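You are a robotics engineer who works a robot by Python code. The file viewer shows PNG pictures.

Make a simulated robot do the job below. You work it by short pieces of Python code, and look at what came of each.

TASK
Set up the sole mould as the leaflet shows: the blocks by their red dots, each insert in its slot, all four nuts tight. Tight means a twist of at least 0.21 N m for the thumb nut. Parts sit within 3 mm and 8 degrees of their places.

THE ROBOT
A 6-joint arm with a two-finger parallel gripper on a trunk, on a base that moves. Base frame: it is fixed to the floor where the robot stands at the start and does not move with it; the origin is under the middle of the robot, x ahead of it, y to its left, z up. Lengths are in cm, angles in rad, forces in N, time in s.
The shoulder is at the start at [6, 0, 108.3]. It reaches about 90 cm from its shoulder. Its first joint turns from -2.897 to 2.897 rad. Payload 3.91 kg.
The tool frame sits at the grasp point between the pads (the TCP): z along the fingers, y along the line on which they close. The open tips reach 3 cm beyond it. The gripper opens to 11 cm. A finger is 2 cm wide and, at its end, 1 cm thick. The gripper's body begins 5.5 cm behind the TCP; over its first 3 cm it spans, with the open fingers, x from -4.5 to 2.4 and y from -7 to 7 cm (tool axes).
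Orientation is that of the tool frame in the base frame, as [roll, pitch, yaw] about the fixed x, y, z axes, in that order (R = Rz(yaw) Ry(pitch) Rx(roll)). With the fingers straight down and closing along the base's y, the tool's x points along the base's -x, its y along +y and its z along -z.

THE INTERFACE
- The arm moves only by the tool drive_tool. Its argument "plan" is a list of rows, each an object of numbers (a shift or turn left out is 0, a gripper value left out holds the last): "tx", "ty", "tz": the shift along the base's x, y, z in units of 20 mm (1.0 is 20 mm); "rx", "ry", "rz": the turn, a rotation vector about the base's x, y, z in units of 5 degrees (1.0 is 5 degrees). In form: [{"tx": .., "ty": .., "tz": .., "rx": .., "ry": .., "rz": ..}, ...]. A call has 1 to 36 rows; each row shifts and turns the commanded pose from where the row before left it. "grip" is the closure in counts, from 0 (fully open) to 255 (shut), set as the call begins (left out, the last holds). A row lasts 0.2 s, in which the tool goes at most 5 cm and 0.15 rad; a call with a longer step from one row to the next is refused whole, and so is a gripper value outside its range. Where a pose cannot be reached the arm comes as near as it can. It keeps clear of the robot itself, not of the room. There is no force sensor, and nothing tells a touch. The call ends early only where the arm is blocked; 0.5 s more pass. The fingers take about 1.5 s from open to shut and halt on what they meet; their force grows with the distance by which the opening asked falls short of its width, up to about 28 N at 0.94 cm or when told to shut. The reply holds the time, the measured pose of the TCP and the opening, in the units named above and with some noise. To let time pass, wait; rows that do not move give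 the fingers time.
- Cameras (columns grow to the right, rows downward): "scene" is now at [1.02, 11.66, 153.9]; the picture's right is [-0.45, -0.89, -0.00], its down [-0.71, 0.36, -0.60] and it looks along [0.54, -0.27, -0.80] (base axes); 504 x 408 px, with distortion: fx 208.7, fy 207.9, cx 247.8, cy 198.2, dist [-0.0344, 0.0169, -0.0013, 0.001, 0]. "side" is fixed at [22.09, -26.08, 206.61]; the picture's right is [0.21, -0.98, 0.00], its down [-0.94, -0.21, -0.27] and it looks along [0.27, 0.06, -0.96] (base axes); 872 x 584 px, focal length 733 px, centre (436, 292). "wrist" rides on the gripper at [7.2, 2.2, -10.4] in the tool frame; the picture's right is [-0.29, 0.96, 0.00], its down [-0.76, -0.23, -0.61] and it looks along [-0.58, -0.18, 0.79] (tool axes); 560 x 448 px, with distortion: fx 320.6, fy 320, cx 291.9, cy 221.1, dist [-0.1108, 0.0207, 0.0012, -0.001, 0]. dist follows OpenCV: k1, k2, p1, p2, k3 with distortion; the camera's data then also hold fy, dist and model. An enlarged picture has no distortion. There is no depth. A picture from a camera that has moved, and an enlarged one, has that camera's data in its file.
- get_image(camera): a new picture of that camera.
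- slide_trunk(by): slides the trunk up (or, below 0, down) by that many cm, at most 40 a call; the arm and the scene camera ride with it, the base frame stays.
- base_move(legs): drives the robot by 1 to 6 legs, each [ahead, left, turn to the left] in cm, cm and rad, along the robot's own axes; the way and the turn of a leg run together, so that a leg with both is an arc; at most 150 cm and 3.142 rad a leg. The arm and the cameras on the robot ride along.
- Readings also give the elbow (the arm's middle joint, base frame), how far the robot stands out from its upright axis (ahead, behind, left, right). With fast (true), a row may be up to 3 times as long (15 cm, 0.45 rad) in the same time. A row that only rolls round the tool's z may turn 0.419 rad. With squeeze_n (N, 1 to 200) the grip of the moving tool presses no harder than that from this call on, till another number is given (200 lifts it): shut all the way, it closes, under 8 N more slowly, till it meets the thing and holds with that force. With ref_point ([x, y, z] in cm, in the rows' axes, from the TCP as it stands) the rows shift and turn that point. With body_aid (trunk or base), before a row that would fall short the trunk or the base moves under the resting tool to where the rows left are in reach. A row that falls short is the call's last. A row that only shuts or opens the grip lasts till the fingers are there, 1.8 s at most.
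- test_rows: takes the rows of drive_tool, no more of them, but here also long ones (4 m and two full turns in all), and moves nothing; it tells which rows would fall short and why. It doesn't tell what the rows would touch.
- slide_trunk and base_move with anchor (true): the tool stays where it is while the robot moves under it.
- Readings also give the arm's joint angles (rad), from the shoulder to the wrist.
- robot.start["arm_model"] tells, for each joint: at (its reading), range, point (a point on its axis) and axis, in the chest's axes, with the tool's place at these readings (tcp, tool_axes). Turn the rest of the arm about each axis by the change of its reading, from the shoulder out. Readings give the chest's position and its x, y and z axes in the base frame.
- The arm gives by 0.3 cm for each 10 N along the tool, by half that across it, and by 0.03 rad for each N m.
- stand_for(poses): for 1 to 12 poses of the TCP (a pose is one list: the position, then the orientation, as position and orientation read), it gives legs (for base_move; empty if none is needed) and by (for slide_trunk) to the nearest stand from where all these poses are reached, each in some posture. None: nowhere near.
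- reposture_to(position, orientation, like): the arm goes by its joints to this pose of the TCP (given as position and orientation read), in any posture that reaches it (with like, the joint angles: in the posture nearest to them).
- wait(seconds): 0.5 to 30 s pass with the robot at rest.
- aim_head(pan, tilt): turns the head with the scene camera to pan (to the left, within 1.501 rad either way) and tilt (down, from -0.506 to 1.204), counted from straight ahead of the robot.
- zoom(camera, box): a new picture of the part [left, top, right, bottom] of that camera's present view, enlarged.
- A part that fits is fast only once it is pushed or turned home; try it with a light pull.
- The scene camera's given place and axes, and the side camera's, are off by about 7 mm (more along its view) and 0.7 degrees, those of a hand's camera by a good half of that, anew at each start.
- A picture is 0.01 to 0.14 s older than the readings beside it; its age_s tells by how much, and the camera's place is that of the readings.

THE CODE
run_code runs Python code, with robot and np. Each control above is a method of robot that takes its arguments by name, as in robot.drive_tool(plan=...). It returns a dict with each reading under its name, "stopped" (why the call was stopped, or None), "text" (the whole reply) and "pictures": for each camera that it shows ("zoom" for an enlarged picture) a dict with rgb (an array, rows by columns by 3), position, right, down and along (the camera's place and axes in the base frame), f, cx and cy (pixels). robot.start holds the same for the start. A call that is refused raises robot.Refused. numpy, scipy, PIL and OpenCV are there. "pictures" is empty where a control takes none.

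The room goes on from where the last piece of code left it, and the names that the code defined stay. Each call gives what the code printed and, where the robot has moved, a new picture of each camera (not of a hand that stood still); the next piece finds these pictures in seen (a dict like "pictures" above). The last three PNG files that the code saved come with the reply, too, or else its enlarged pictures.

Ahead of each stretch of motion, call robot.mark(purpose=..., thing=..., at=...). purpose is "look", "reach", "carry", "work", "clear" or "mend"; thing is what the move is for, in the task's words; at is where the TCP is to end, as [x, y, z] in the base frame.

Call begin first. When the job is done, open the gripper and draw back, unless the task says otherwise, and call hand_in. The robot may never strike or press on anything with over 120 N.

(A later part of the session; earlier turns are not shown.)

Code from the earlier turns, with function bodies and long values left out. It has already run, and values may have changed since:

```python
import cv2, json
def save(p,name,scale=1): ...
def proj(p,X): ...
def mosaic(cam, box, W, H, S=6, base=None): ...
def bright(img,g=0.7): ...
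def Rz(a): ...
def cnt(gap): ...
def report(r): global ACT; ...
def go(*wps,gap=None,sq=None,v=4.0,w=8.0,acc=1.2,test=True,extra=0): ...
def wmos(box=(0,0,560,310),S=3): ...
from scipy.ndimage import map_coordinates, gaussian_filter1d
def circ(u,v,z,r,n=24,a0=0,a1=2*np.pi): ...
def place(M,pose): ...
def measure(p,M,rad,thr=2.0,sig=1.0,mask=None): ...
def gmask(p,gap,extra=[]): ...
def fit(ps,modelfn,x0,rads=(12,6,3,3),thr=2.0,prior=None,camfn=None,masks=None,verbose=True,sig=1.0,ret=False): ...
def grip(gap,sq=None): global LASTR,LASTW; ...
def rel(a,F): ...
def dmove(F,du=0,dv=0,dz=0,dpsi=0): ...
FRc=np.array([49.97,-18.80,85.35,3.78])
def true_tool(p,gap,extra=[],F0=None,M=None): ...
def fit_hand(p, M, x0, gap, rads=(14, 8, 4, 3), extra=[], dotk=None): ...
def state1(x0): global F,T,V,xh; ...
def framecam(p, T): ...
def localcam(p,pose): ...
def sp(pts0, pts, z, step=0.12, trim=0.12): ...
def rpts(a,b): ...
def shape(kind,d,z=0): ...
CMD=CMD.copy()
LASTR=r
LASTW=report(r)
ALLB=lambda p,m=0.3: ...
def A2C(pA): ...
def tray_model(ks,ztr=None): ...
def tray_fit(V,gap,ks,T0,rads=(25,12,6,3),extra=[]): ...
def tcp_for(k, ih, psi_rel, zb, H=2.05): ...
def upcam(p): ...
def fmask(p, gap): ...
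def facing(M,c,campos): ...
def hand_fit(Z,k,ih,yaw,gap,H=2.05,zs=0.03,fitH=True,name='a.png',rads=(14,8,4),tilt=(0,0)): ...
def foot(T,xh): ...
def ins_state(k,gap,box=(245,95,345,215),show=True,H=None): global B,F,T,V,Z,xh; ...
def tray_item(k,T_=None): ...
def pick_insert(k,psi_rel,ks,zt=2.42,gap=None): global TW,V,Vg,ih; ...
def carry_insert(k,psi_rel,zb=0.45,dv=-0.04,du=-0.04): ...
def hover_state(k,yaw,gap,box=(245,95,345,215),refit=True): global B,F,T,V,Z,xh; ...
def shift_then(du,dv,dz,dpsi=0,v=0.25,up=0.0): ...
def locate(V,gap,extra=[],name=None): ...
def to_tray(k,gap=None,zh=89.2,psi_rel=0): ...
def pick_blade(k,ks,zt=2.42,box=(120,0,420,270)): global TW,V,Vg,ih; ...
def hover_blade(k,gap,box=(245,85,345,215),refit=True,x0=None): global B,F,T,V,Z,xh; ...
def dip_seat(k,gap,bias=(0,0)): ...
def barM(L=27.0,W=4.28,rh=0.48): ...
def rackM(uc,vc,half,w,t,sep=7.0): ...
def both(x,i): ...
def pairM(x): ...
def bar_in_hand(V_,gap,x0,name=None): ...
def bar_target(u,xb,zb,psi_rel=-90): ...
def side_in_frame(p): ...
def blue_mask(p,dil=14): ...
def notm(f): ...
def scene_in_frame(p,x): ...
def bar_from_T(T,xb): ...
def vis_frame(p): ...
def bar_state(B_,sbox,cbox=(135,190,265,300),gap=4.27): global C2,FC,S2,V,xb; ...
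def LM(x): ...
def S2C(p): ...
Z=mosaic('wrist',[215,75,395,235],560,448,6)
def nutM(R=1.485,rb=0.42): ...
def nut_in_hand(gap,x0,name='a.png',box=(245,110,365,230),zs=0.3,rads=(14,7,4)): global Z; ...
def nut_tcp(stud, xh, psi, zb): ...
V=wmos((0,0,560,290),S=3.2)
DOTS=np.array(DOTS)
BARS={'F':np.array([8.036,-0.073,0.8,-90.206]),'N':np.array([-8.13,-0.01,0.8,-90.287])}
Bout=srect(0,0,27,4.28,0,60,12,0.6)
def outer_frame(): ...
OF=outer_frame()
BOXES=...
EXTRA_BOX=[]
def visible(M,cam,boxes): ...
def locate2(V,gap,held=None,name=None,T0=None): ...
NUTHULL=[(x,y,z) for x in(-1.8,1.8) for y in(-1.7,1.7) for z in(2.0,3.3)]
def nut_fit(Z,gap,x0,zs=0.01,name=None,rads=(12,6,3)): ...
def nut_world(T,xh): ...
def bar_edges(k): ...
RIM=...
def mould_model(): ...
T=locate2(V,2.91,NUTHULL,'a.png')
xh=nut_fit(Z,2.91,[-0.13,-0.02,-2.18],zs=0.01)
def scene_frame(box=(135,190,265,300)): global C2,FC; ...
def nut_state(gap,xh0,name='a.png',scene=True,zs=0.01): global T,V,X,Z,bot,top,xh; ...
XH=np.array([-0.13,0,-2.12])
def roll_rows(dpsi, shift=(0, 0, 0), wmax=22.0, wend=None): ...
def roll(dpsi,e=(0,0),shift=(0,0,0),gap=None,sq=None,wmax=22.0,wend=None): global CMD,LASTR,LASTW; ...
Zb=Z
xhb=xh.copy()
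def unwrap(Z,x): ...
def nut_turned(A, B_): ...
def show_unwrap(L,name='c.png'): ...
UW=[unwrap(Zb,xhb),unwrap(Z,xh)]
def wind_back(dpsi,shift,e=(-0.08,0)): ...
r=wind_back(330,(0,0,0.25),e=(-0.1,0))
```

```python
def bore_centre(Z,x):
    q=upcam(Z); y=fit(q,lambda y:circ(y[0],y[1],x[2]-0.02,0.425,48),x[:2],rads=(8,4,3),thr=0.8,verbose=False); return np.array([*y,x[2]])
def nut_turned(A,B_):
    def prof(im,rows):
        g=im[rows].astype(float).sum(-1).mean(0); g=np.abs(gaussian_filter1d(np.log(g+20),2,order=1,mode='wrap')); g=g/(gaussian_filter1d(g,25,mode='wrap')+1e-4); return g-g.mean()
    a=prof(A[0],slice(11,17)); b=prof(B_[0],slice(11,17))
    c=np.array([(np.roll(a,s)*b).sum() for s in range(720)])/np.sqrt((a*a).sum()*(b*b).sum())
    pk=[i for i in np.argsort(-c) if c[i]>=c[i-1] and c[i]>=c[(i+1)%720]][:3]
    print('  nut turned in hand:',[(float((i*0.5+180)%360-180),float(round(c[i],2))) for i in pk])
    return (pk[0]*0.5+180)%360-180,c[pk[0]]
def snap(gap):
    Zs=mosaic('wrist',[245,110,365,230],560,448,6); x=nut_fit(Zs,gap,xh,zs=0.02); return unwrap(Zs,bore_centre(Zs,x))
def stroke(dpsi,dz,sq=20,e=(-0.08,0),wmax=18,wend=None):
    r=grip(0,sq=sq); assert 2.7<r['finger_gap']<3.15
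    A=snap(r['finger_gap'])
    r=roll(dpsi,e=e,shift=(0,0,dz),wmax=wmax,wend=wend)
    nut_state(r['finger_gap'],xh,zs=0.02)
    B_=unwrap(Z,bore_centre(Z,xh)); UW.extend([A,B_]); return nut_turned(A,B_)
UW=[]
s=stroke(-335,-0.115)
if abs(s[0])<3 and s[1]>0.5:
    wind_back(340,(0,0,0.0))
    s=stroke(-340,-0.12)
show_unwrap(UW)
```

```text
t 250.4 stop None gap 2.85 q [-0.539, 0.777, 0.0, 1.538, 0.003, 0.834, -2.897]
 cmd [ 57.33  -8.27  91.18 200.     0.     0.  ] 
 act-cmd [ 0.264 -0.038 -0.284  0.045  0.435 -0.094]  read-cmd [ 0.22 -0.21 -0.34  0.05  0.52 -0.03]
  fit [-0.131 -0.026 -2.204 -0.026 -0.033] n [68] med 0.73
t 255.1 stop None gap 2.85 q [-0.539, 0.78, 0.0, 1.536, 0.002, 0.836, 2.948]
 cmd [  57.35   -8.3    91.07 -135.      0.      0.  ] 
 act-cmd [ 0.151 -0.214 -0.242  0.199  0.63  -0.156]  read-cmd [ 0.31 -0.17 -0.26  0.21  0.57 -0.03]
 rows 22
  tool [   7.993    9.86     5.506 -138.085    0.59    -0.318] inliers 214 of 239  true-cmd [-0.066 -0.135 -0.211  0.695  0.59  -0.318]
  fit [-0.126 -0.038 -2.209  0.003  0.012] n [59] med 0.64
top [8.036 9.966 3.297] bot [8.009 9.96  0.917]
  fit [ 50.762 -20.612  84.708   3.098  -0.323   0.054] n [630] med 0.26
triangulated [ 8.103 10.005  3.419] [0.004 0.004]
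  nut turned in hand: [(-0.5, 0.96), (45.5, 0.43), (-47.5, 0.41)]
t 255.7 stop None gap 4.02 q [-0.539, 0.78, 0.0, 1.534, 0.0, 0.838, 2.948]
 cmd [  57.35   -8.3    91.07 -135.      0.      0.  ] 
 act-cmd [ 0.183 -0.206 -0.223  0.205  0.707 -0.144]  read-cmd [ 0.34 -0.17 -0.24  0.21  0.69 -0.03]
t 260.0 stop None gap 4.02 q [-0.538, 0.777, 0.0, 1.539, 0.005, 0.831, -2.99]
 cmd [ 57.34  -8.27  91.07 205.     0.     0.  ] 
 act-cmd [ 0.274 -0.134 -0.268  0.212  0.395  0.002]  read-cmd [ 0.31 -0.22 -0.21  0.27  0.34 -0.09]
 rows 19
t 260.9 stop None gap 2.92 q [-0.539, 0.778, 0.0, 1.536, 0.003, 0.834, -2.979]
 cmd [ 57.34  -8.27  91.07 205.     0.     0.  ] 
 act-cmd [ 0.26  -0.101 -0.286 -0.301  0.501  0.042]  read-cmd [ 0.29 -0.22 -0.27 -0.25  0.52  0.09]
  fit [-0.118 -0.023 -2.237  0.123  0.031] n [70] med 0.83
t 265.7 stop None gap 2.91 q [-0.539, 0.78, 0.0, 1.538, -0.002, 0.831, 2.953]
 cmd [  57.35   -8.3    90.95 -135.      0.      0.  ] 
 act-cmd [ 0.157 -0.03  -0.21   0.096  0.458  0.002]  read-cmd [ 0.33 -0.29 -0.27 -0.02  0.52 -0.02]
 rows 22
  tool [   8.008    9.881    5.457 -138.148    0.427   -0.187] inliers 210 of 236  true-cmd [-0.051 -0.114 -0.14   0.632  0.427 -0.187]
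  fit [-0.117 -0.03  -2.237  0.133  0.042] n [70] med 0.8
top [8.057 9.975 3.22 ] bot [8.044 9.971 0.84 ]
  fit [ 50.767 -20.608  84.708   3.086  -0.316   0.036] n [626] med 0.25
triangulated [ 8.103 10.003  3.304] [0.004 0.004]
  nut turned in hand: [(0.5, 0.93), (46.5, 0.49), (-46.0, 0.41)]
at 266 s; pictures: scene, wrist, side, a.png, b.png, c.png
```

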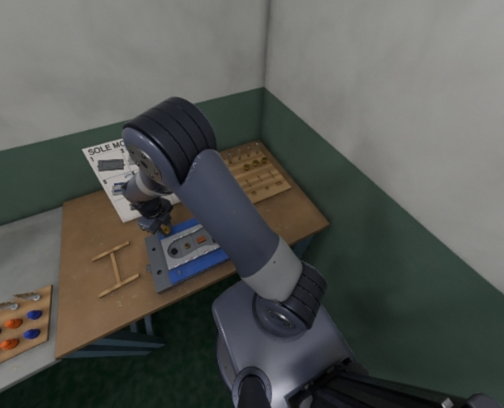

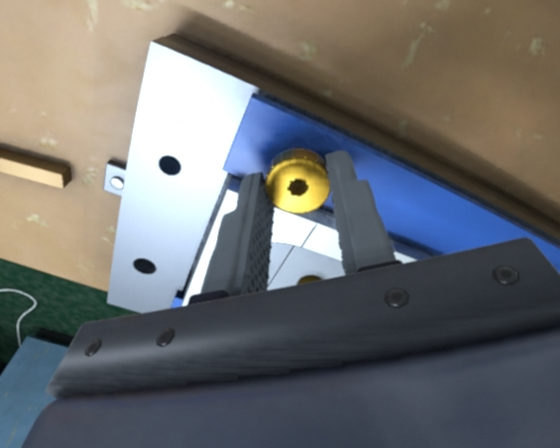

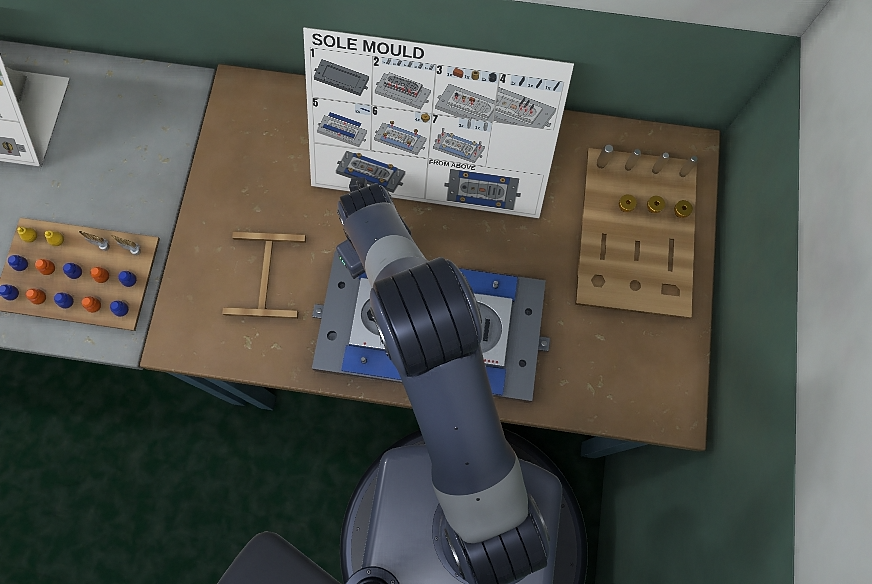

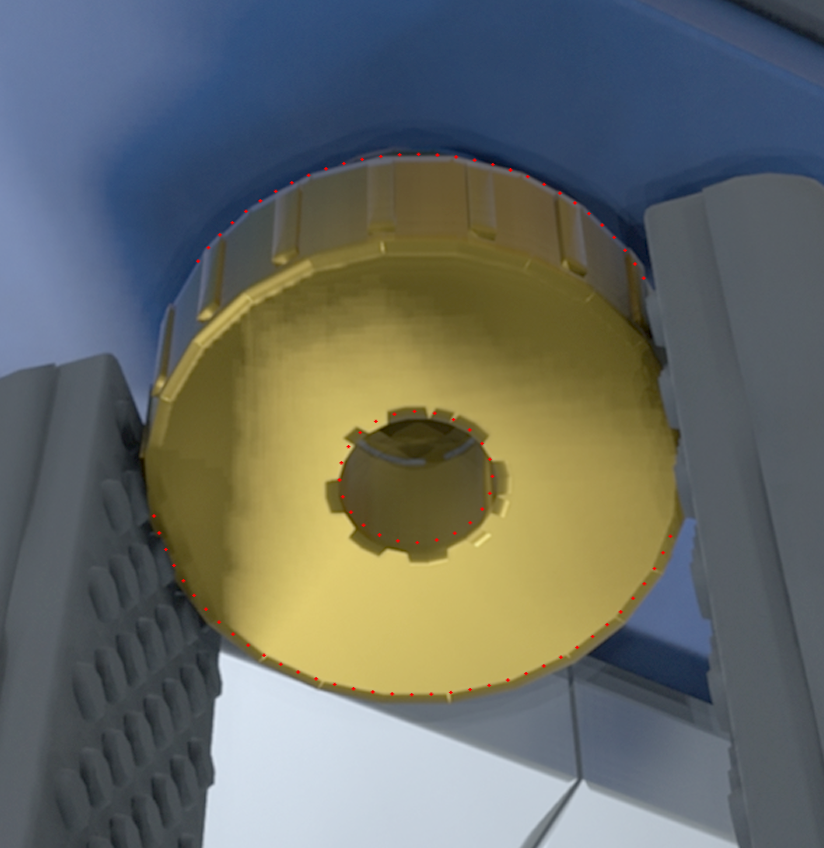

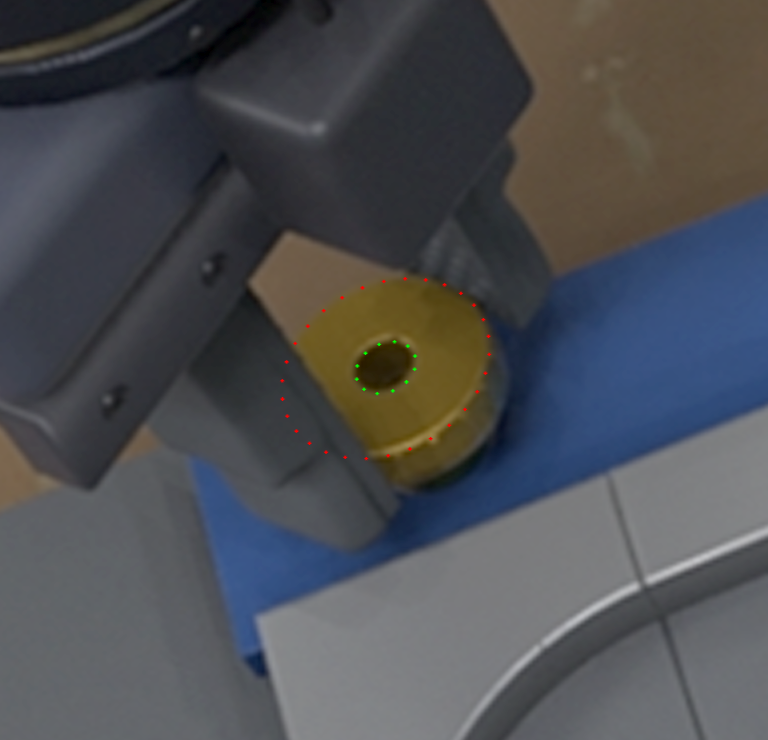

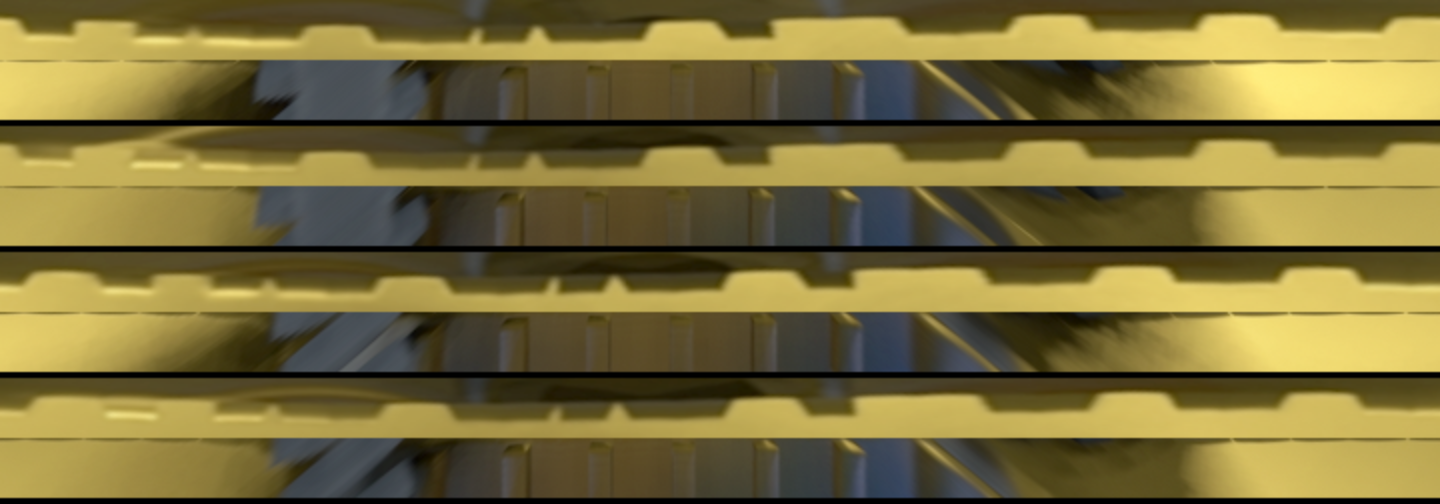

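```python
UW=[]
wind_back(340,(0,0,-0.04))
s=stroke(-340,-0.10,wend=[14,11,8.3,8.3,8,8,8,7,6,5,3])
show_unwrap(UW)
```

```text
t 266.2 stop None gap 4.01 q [-0.539, 0.78, 0.0, 1.536, -0.002, 0.833, 2.955]
 cmd [  57.35   -8.3    90.95 -135.      0.      0.  ] 
 act-cmd [ 0.189 -0.035 -0.183  0.052  0.517  0.021]  read-cmd [ 0.36 -0.29 -0.24 -0.02  0.52 -0.02]
t 270.6 stop None gap 4.01 q [-0.538, 0.78, 0.0, 1.539, 0.005, 0.826, -2.986]
 cmd [ 57.34  -8.27  90.91 205.     0.     0.  ] 
 act-cmd [ 0.283 -0.16  -0.164 -0.059  0.309 -0.134]  read-cmd [ 0.25 -0.26 -0.4  -0.08  0.34 -0.03]
 rows 19
t 271.5 stop None gap 2.74 q [-0.539, 0.784, 0.0, 1.538, 0.005, 0.829, -2.986]
 cmd [ 57.34  -8.27  90.91 205.     0.     0.  ] 
 act-cmd [ 0.208 -0.194 -0.321  0.023  0.421 -0.104]  read-cmd [ 0.37 -0.2  -0.4  -0.02  0.46 -0.03]
  fit [-0.038 -0.037 -2.195 -0.182 -0.031] n [64] med 1.17
t 277.2 stop None gap 2.74 q [-0.539, 0.784, 0.0, 1.541, -0.002, 0.817, 2.951]
 cmd [  57.35   -8.3    90.81 -135.      0.      0.  ] 
 act-cmd [ 0.244 -0.043 -0.316  0.12   0.124  0.108]  read-cmd [ 0.32 -0.16 -0.43  0.09  0.11  0.09]
 rows 27
  tool [   8.03     9.9      5.192 -137.568    0.076   -0.136] inliers 200 of 229  true-cmd [-0.028 -0.095 -0.266  1.212  0.076 -0.136]
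  fit [-0.015 -0.041 -2.19  -0.143 -0.041] n [65] med 1.05
top [8.008 9.942 3.002] bot [7.997 9.941 0.622]
  fit [ 50.756 -20.592  84.697   3.099  -0.323   0.049] n [623] med 0.25
triangulated [8.106 9.999 3.181] [0.006 0.006]
  nut turned in hand: [(-10.5, 0.37), (33.0, 0.23), (167.5, 0.21)]
at 277 s; pictures: scene, wrist, side, a.png, b.png, c.png
```

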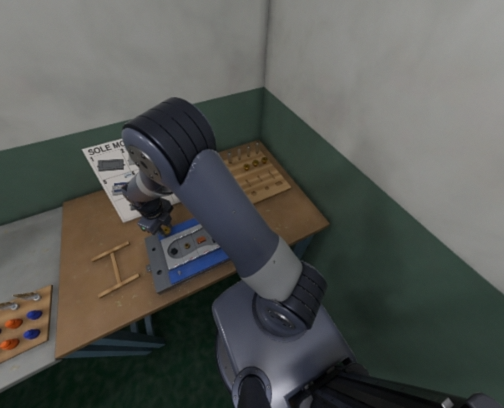

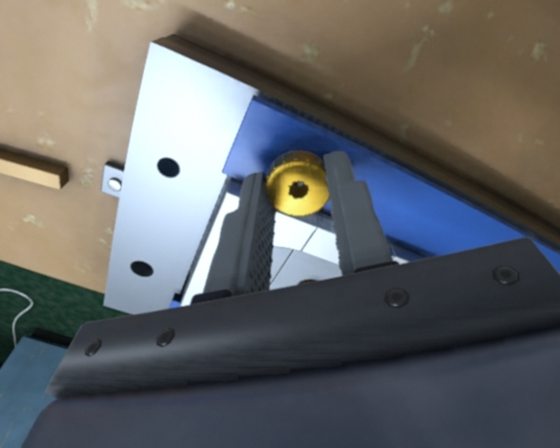

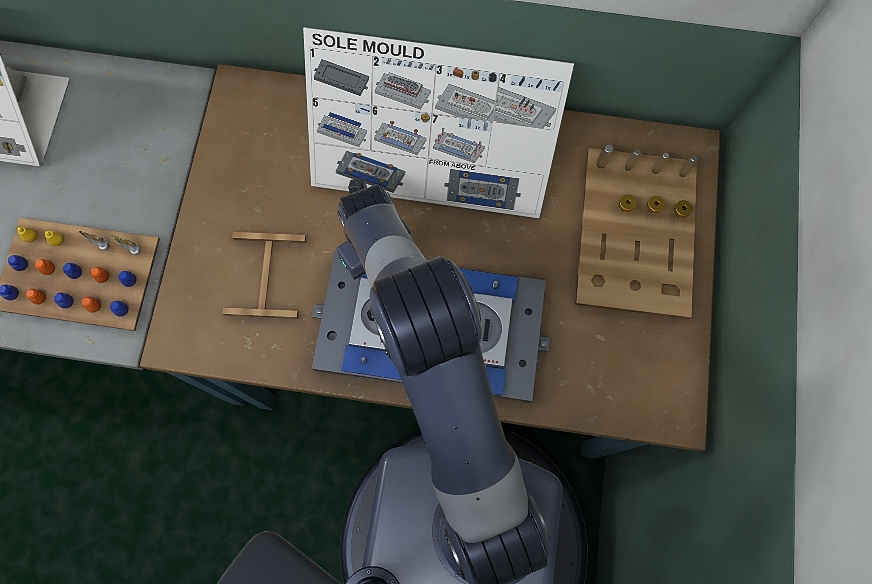

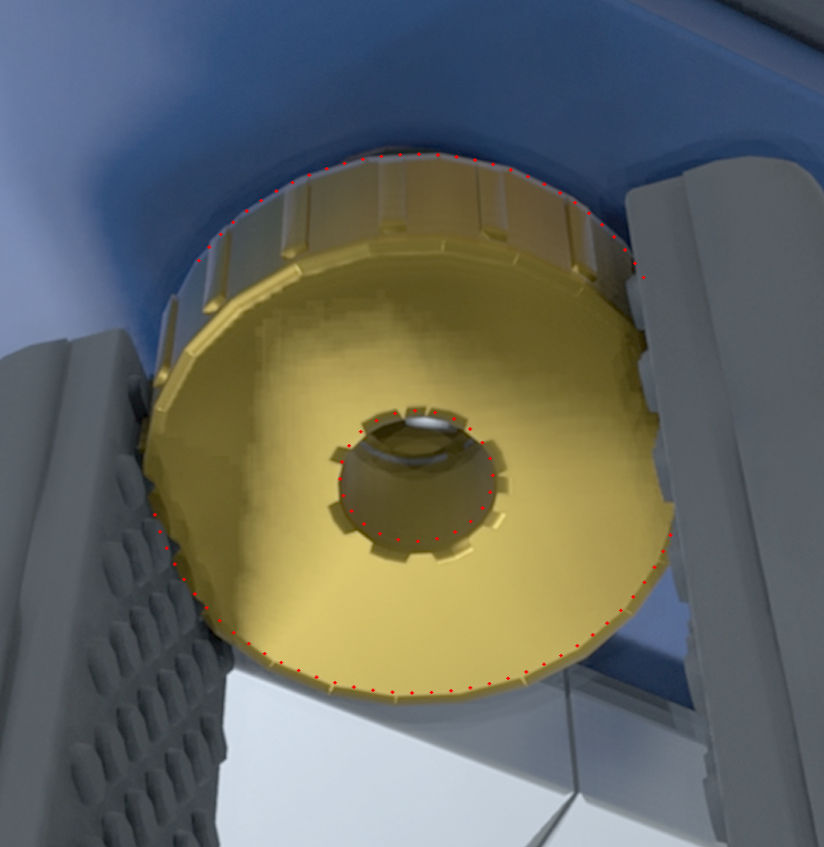

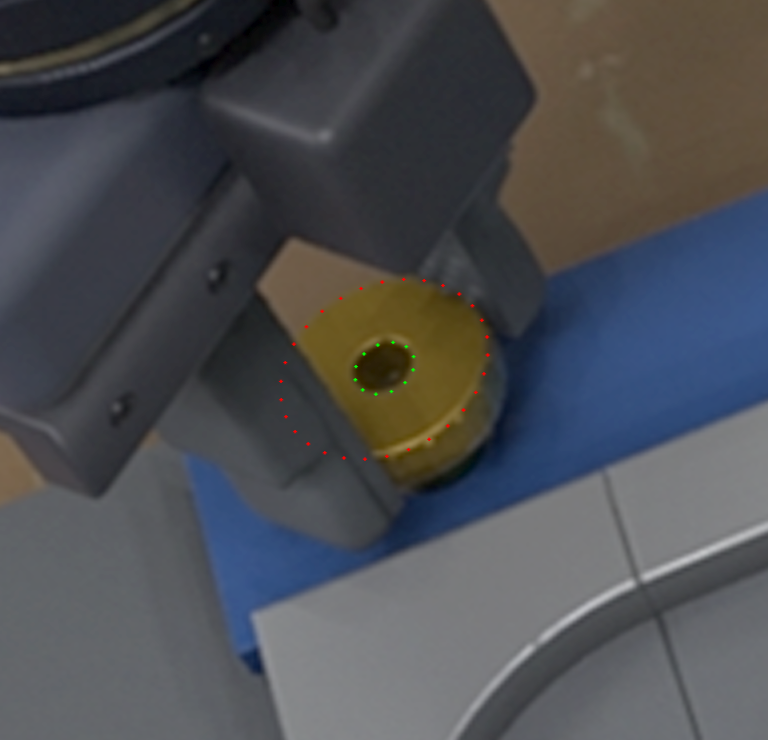

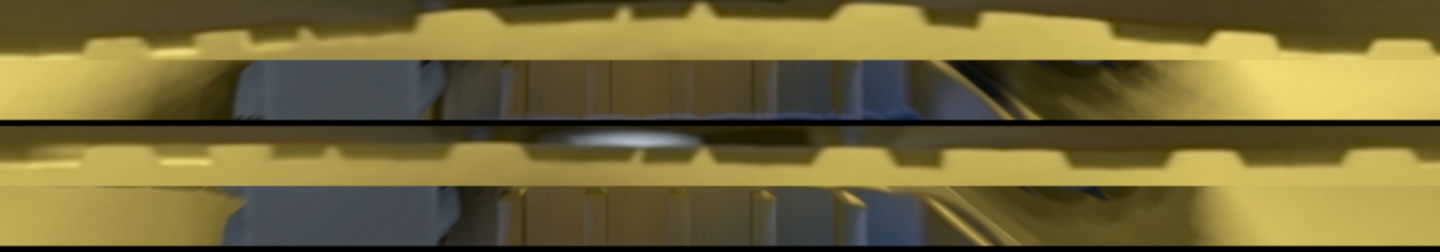

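```python
def frame_only(V,gap,T0):
    mk=gmask(V,gap,[NUTHULL]); M=np.vstack([OF,RIM]+[circ(d[0],d[1],2.0,d[2],10) for d in DOTS]); M=M[visible(M,framecam(V,T0)['position'],BOXES+EXTRA_BOX)]
    return fit(V,lambda x:M,T0,rads=(9,5,3),camfn=lambda p,x:framecam(p,x),masks=[mk],prior=lambda x:(x-T0)/np.array([0.15,0.15,0.15,0.5,0.2,0.2]),thr=1.3)
V_load=V; T_load=frame_only(V,2.74,T)
bb=fit(framecam(V,T_load),lambda x:(lambda M:M[np.abs(M[:,0])>6.3])(place(Bout,[x[0],x[1],0.8,x[2]])),BARS['F'][[0,1,3]],rads=(6,3),masks=[gmask(V,2.74,[NUTHULL])]); print('bar',bb,BARS['F'])
r=grip(4.0)
V=wmos((0,0,560,290),S=3.2); T_free=frame_only(V,4.0,T_load)
print('spring back',(T_free-T_load).round(3),'twist',np.radians(T_load[3]-T_free[3])/0.03)
Z=mosaic('wrist',[245,110,365,230],560,448,6); save(bright(Z['rgb'],0.6),'a.png')
```

```text
fit [   8.03     9.918    5.191 -137.546    0.179   -0.068] n [156] med 0.12
  fit [  8.028  -0.062 -90.174] n [72] med 0.06
bar [  8.02764613  -0.06210226 -90.17433369] [  8.036  -0.073   0.8   -90.206]
t 277.7 stop None gap 4.04 q [-0.539, 0.782, 0.0, 1.543, -0.002, 0.819, 2.953]
 cmd [  57.35   -8.3    90.81 -135.      0.      0.  ] 
 act-cmd [ 0.167 -0.114 -0.265  0.132  0.195  0.033]  read-cmd [ 0.31 -0.33 -0.3  -0.02  0.17  0.09]
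  fit [   8.008    9.827    5.206 -138.746    0.305   -0.069] n [157] med 0.16
spring back [-0.022 -0.091  0.015 -1.2    0.126 -0.002] twist 0.6979399009191551
at 278 s; pictures: scene, wrist, side, a.png
```

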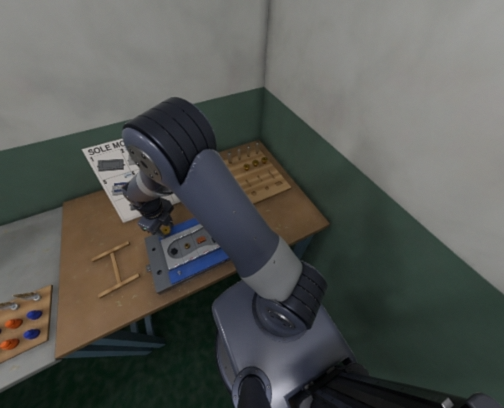

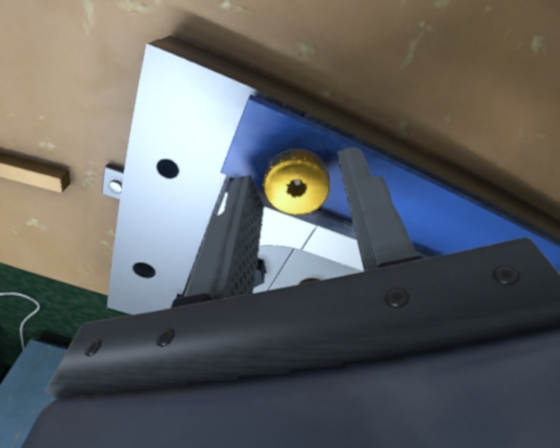

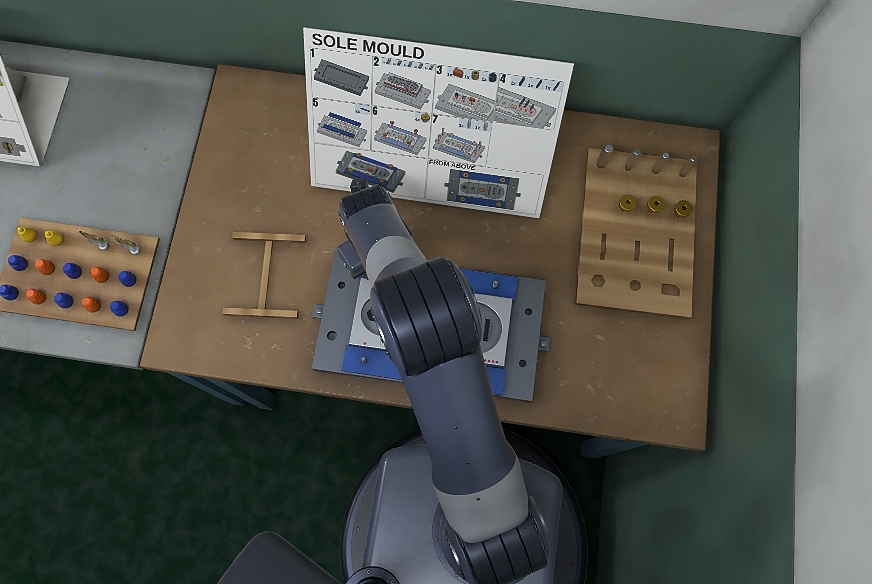

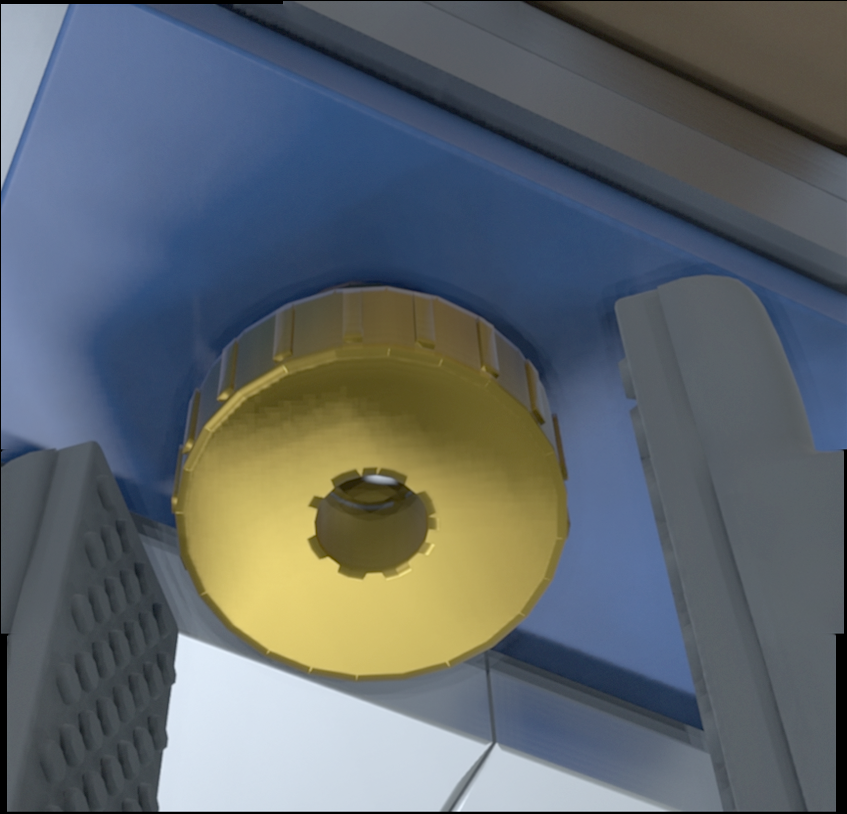

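```python
def bore_centre(Z,x):
    q=upcam(Z); best=None
    for dx in(-0.06,0,0.06):
        y=fit(q,lambda y:circ(y[0],y[1],x[2]-0.02,0.425,48),[x[0]+dx,x[1]],rads=(5,3),thr=0.8,verbose=False)
        M=circ(y[0],y[1],x[2]-0.02,0.425,48); pt,n,ok=measure(q,M,3,0.8); e=np.abs(((proj(q,M[:,:3])-pt)*n).sum(1)); sc=(ok&(e<1.2)).sum()
        if best is None or sc>best[0]: best=(sc,y)
    return np.array([*best[1],x[2]])
def snap(gap):
    Zs=mosaic('wrist',[245,110,365,230],560,448,6); x=nut_fit(Zs,gap,xh,zs=0.05,rads=(20,12,6,3)); return unwrap(Zs,bore_centre(Zs,x))
def lag(gap):
    global V
    V=wmos((0,0,560,290),S=3.2); T_=locate2(V,gap,NUTHULL); return T_[3]-rel(CMD,FRc)[3]
r=roll(70,e=(-0.05,0),shift=(0,0,0.12),wmax=20)
r=grip(0,sq=20); g=r['finger_gap']; UW=[snap(g)]; print('lag',lag(g))
r=roll(-25,e=(-0.03,0),wmax=5)
UW.append(snap(r['finger_gap'])); nut_turned(*UW[-2:]); print('lag',lag(g))
show_unwrap(UW)
```

```text
t 279.4 stop None gap 4.04 q [-0.545, 0.782, 0.0, 1.539, -0.016, 0.822, 1.749]
 cmd [ 57.41  -8.31  90.93 -65.     0.     0.  ] 
 act-cmd [ 0.085  0.051 -0.313 -0.156  0.649 -0.083]  read-cmd [ 0.3  -0.18 -0.33 -0.29  0.69  0.03]
 rows 7
t 280.2 stop None gap 2.94 q [-0.541, 0.78, 0.0, 1.541, -0.007, 0.819, 1.738]
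 cmd [ 57.41  -8.31  90.93 -65.     0.     0.  ] 
 act-cmd [ 0.103  0.079 -0.364 -0.216  0.27   0.005]  read-cmd [ 0.31 -0.21 -0.28 -0.06  0.23  0.03]
  fit [-0.172  0.008 -2.06   0.012 -0.002] n [84] med 0.49
  tool [  8.165   9.893   5.356 -68.962   0.328  -0.125] inliers 285 of 355  true-cmd [ 0.051 -0.089 -0.222 -0.182  0.328 -0.125]
lag -0.1824457586039614
t 281.8 stop None gap 2.93 q [-0.543, 0.78, 0.0, 1.539, -0.009, 0.822, 2.178]
 cmd [ 57.4   -8.31  90.93 -90.     0.     0.  ] 
 act-cmd [ 0.152  0.082 -0.236 -0.196  0.353  0.069]  read-cmd [ 0.29 -0.21 -0.29 -0.22  0.46 -0.03]
 rows 6
  fit [-0.175  0.007 -2.058  0.061  0.002] n [84] med 0.45
  nut turned in hand: [(0.5, 0.61), (-30.0, 0.47), (-74.5, 0.37)]
  tool [  8.108   9.891   5.349 -93.222   0.453  -0.146] inliers 218 of 289  true-cmd [ 0.006 -0.089 -0.228  0.558  0.453 -0.146]
lag 0.5584143370156625
at 282 s; pictures: scene, wrist, side, c.png
```

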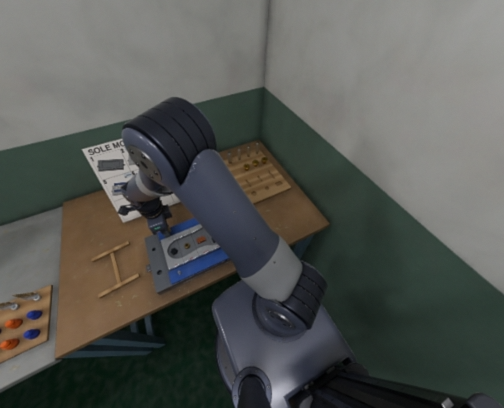

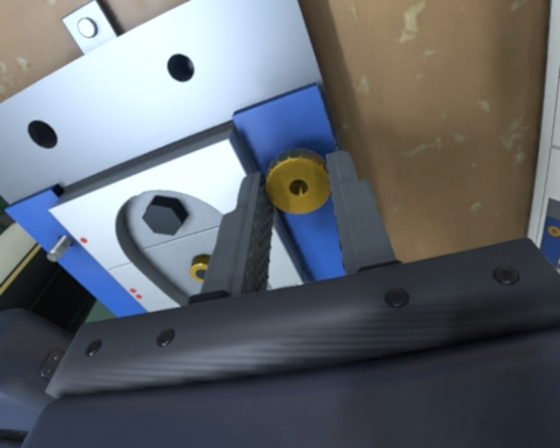

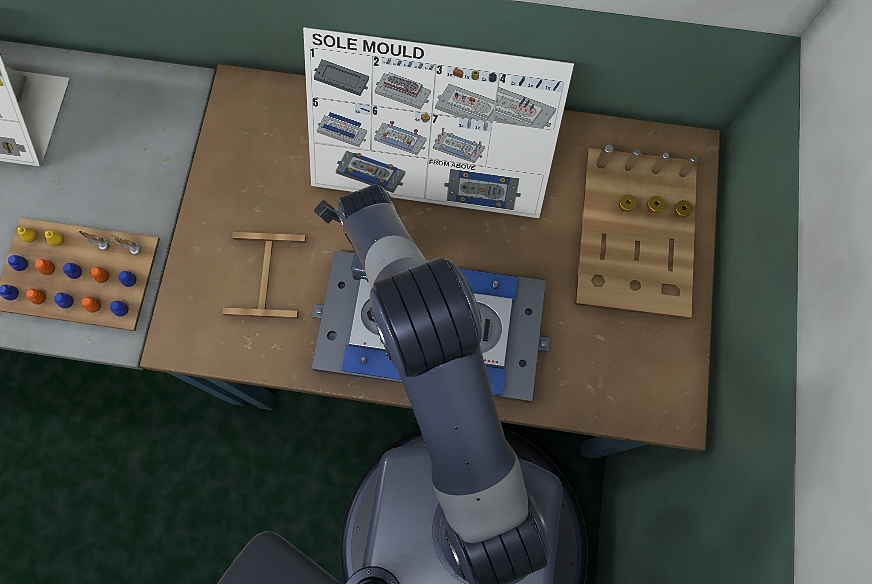

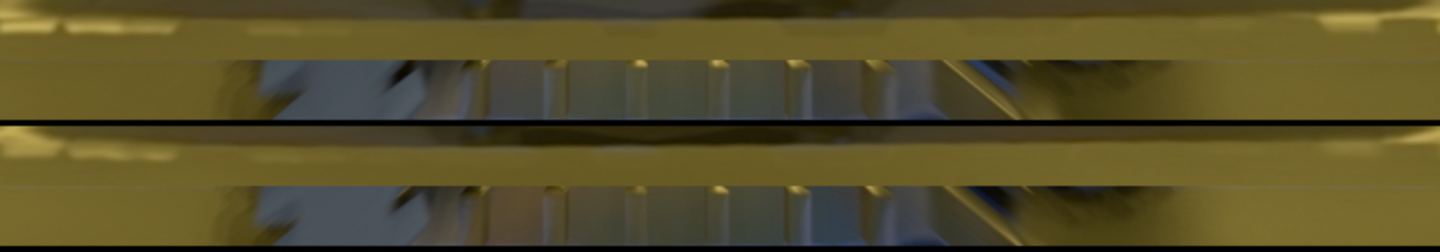

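```python
r=roll(-22,e=(-0.08,0),wmax=5)
UW.append(snap(r['finger_gap'])); s=nut_turned(*UW[-2:]); l=lag(g); print('lag',l)
if abs(s[0])<2:
    r=roll(-23,e=(-0.08,0),wmax=5)
    UW.append(snap(r['finger_gap'])); s=nut_turned(*UW[-2:]); l=lag(g); print('lag',l)
nut_state(g,xh,zs=0.05)
show_unwrap(UW)
```

```text
t 283.3 stop None gap 2.93 q [-0.541, 0.782, 0.0, 1.538, -0.007, 0.827, 2.559]
 cmd [  57.37   -8.3    90.93 -112.      0.      0.  ] 
 act-cmd [ 0.255 -0.052 -0.339 -0.111  0.336  0.098]  read-cmd [ 0.3  -0.21 -0.3  -0.16  0.52  0.03]
 rows 6
  fit [-0.177  0.005 -2.059  0.055  0.006] n [83] med 0.39
  nut turned in hand: [(0.0, 0.62), (30.0, 0.32), (44.0, 0.31)]
  tool [   8.074    9.929    5.341 -115.527    0.747   -0.115] inliers 213 of 248  true-cmd [ 0.002 -0.058 -0.237  0.253  0.747 -0.115]
lag 0.2528989191902866
t 284.8 stop None gap 2.93 q [-0.541, 0.78, 0.0, 1.539, -0.003, 0.827, 2.955]
 cmd [  57.34   -8.29   90.93 -135.      0.      0.  ] 
 act-cmd [ 0.14  -0.004 -0.282  0.153  0.303  0.054]  read-cmd [ 0.09 -0.17 -0.32  0.09  0.34  0.09]
 rows 6
  fit [-0.074 -0.024 -2.31   0.07   0.009] n [67] med 0.66
  nut turned in hand: [(90.5, 0.41), (-179.5, 0.39), (120.5, 0.35)]
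  tool [   8.026    9.893    5.372 -137.311    0.321   -0.133] inliers 205 of 232  true-cmd [-0.021 -0.114 -0.206  1.469  0.321 -0.133]
lag 1.468666229172129
  tool [   8.027    9.892    5.372 -137.311    0.321   -0.135] inliers 206 of 232  true-cmd [-0.02  -0.114 -0.205  1.469  0.321 -0.135]
  fit [-0.171  0.003 -2.072  0.119  0.033] n [83] med 0.49
top [ 8.143 10.002  3.299] bot [8.134 9.999 0.919]
  fit [ 50.753 -20.613  84.704   3.095  -0.315   0.056] n [625] med 0.25
triangulated [8.081 9.989 3.197] [0.017 0.017]
at 285 s; pictures: scene, wrist, side, a.png, b.png, c.png
```

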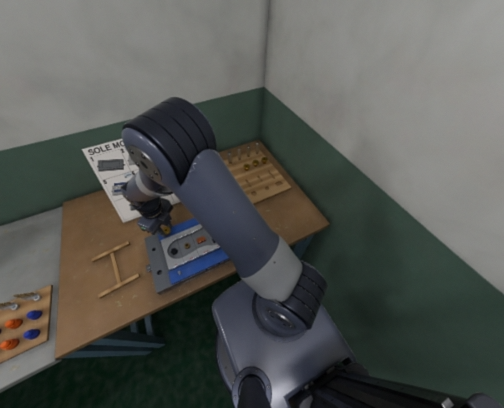

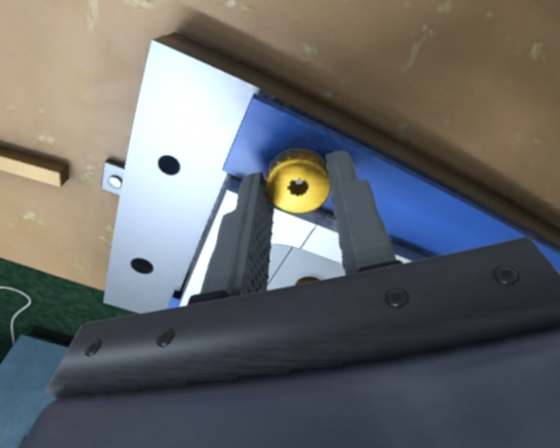

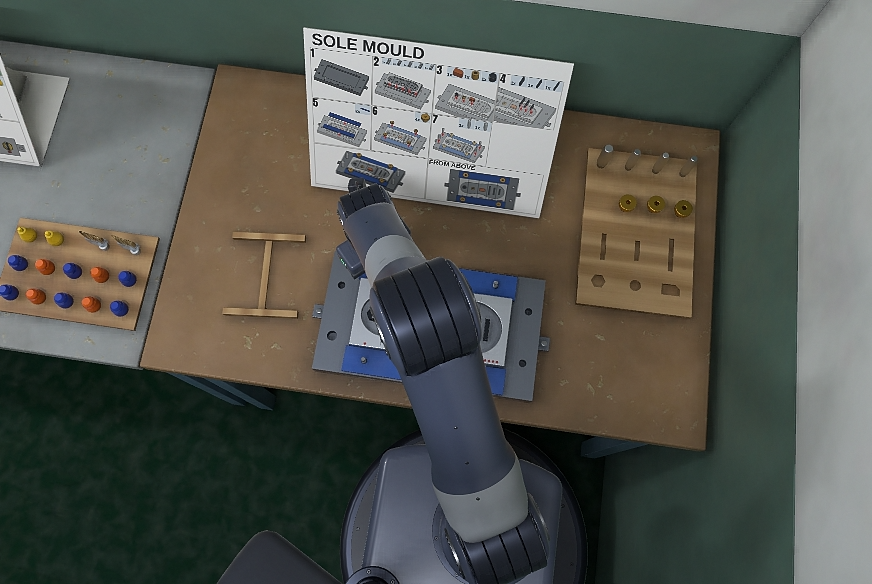

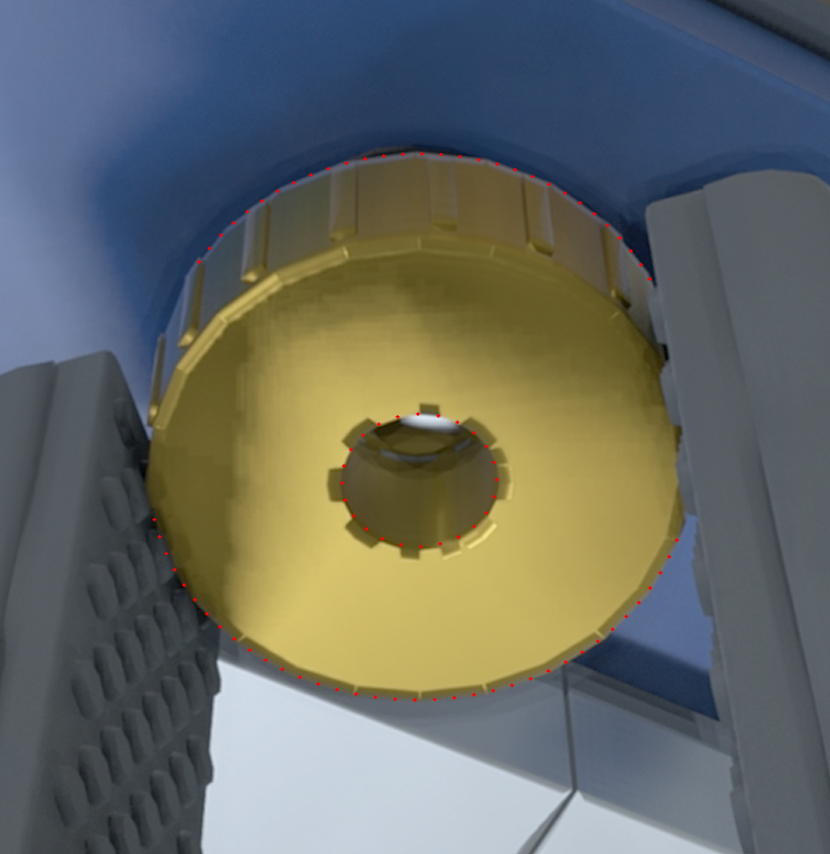

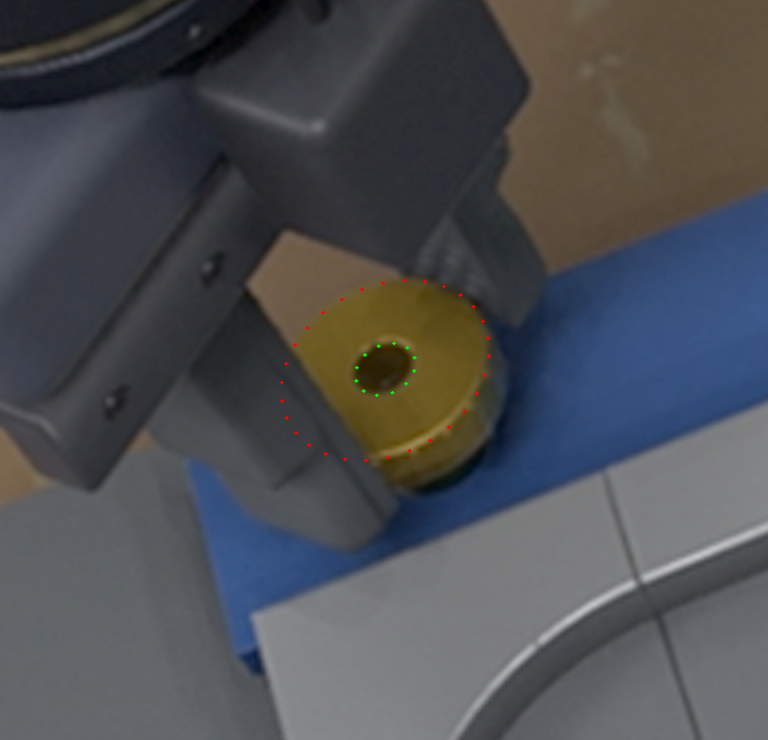

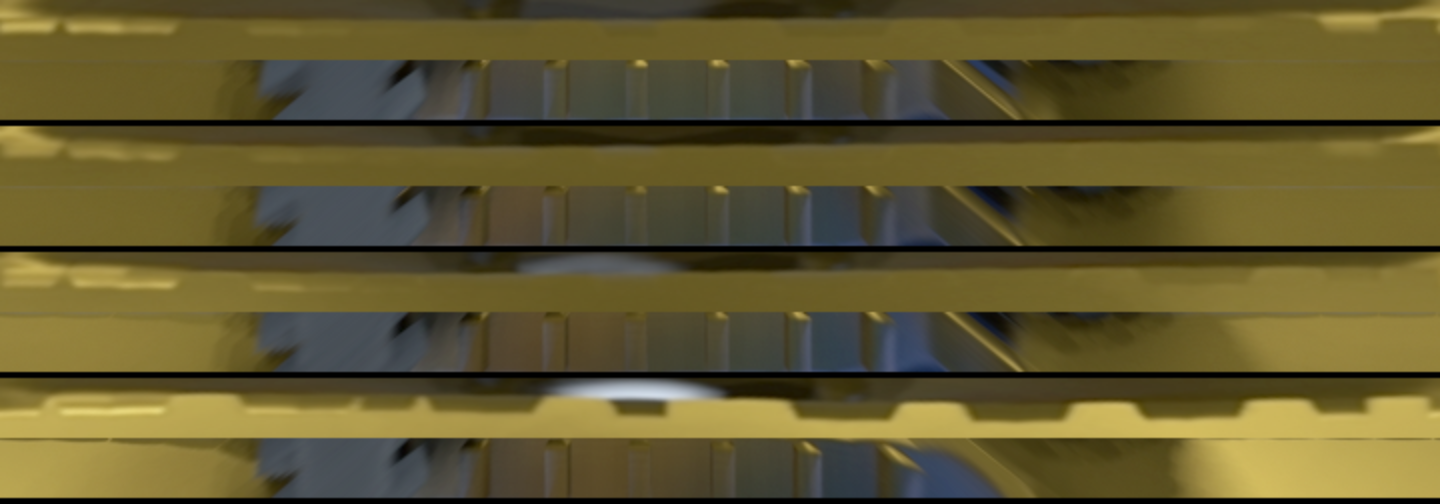

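```python
T0=frame_only(V,g,T); res=[(20,T0[3]-rel(CMD,FRc)[3])]
for sq in (14,10,6,3):
    r=grip(0,sq=sq)
    V=wmos((0,0,560,290),S=3.2); T0=frame_only(V,r['finger_gap'],T0); res.append((sq,T0[3]-rel(CMD,FRc)[3],r['finger_gap'],r['joint angles'][6]))
for x in res: print(x)
```

```text
fit [   8.026    9.914    5.371 -137.283    0.444   -0.057] n [159] med 0.13
t 285.2 stop None gap 2.94 q [-0.541, 0.78, 0.0, 1.539, -0.003, 0.827, 2.957]
 cmd [  57.34   -8.29   90.93 -135.      0.      0.  ] 
 act-cmd [ 0.095  0.134 -0.225 -0.115  0.271  0.036]  read-cmd [ 0.09 -0.17 -0.32 -0.08  0.4   0.15]
  fit [   8.178    9.983    5.39  -137.695    0.434   -0.153] n [94] med 0.88
t 285.5 stop None gap 2.96 q [-0.541, 0.78, 0.0, 1.539, -0.003, 0.826, 2.958]
 cmd [  57.34   -8.29   90.93 -135.      0.      0.  ] 
 act-cmd [ 0.095  0.136 -0.23  -0.193  0.234  0.044]  read-cmd [ 0.08 -0.17 -0.32 -0.02  0.23  0.15]
  fit [   8.394    9.853    5.469 -138.639    0.618   -0.554] n [120] med 0.17
t 285.8 stop None gap 2.98 q [-0.541, 0.78, 0.0, 1.541, -0.003, 0.824, 2.96]
 cmd [  57.34   -8.29   90.93 -135.      0.      0.  ] 
 act-cmd [ 0.366 -0.068 -0.245 -0.176  0.241  0.206]  read-cmd [ 0.08 -0.18 -0.32 -0.25  0.29  0.03]
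  fit [   8.416    9.861    5.499 -138.769    0.687   -0.456] n [126] med 0.12
t 286.1 stop None gap 2.96 q [-0.541, 0.778, 0.0, 1.543, -0.003, 0.822, 2.964]
 cmd [  57.34   -8.29   90.93 -135.      0.      0.  ] 
 act-cmd [ 0.366 -0.067 -0.239 -0.29   0.146  0.244]  read-cmd [ 0.08 -0.18 -0.32 -0.37  0.17  0.09]
  fit [   8.418    9.878    5.492 -138.847    0.744   -0.402] n [124] med 0.14
(20, np.float64(1.4970137951820561))
(14, np.float64(1.084651080885294), 2.94, 2.957)
(10, np.float64(0.14119878302977895), 2.96, 2.958)
(6, np.float64(0.01116174907565437), 2.98, 2.96)
(3, np.float64(-0.06712185208039045), 2.96, 2.964)
at 286 s; pictures: scene, wrist, side, 2696_zoom.png, 2697_zoom.png, 2698_zoom.png
```

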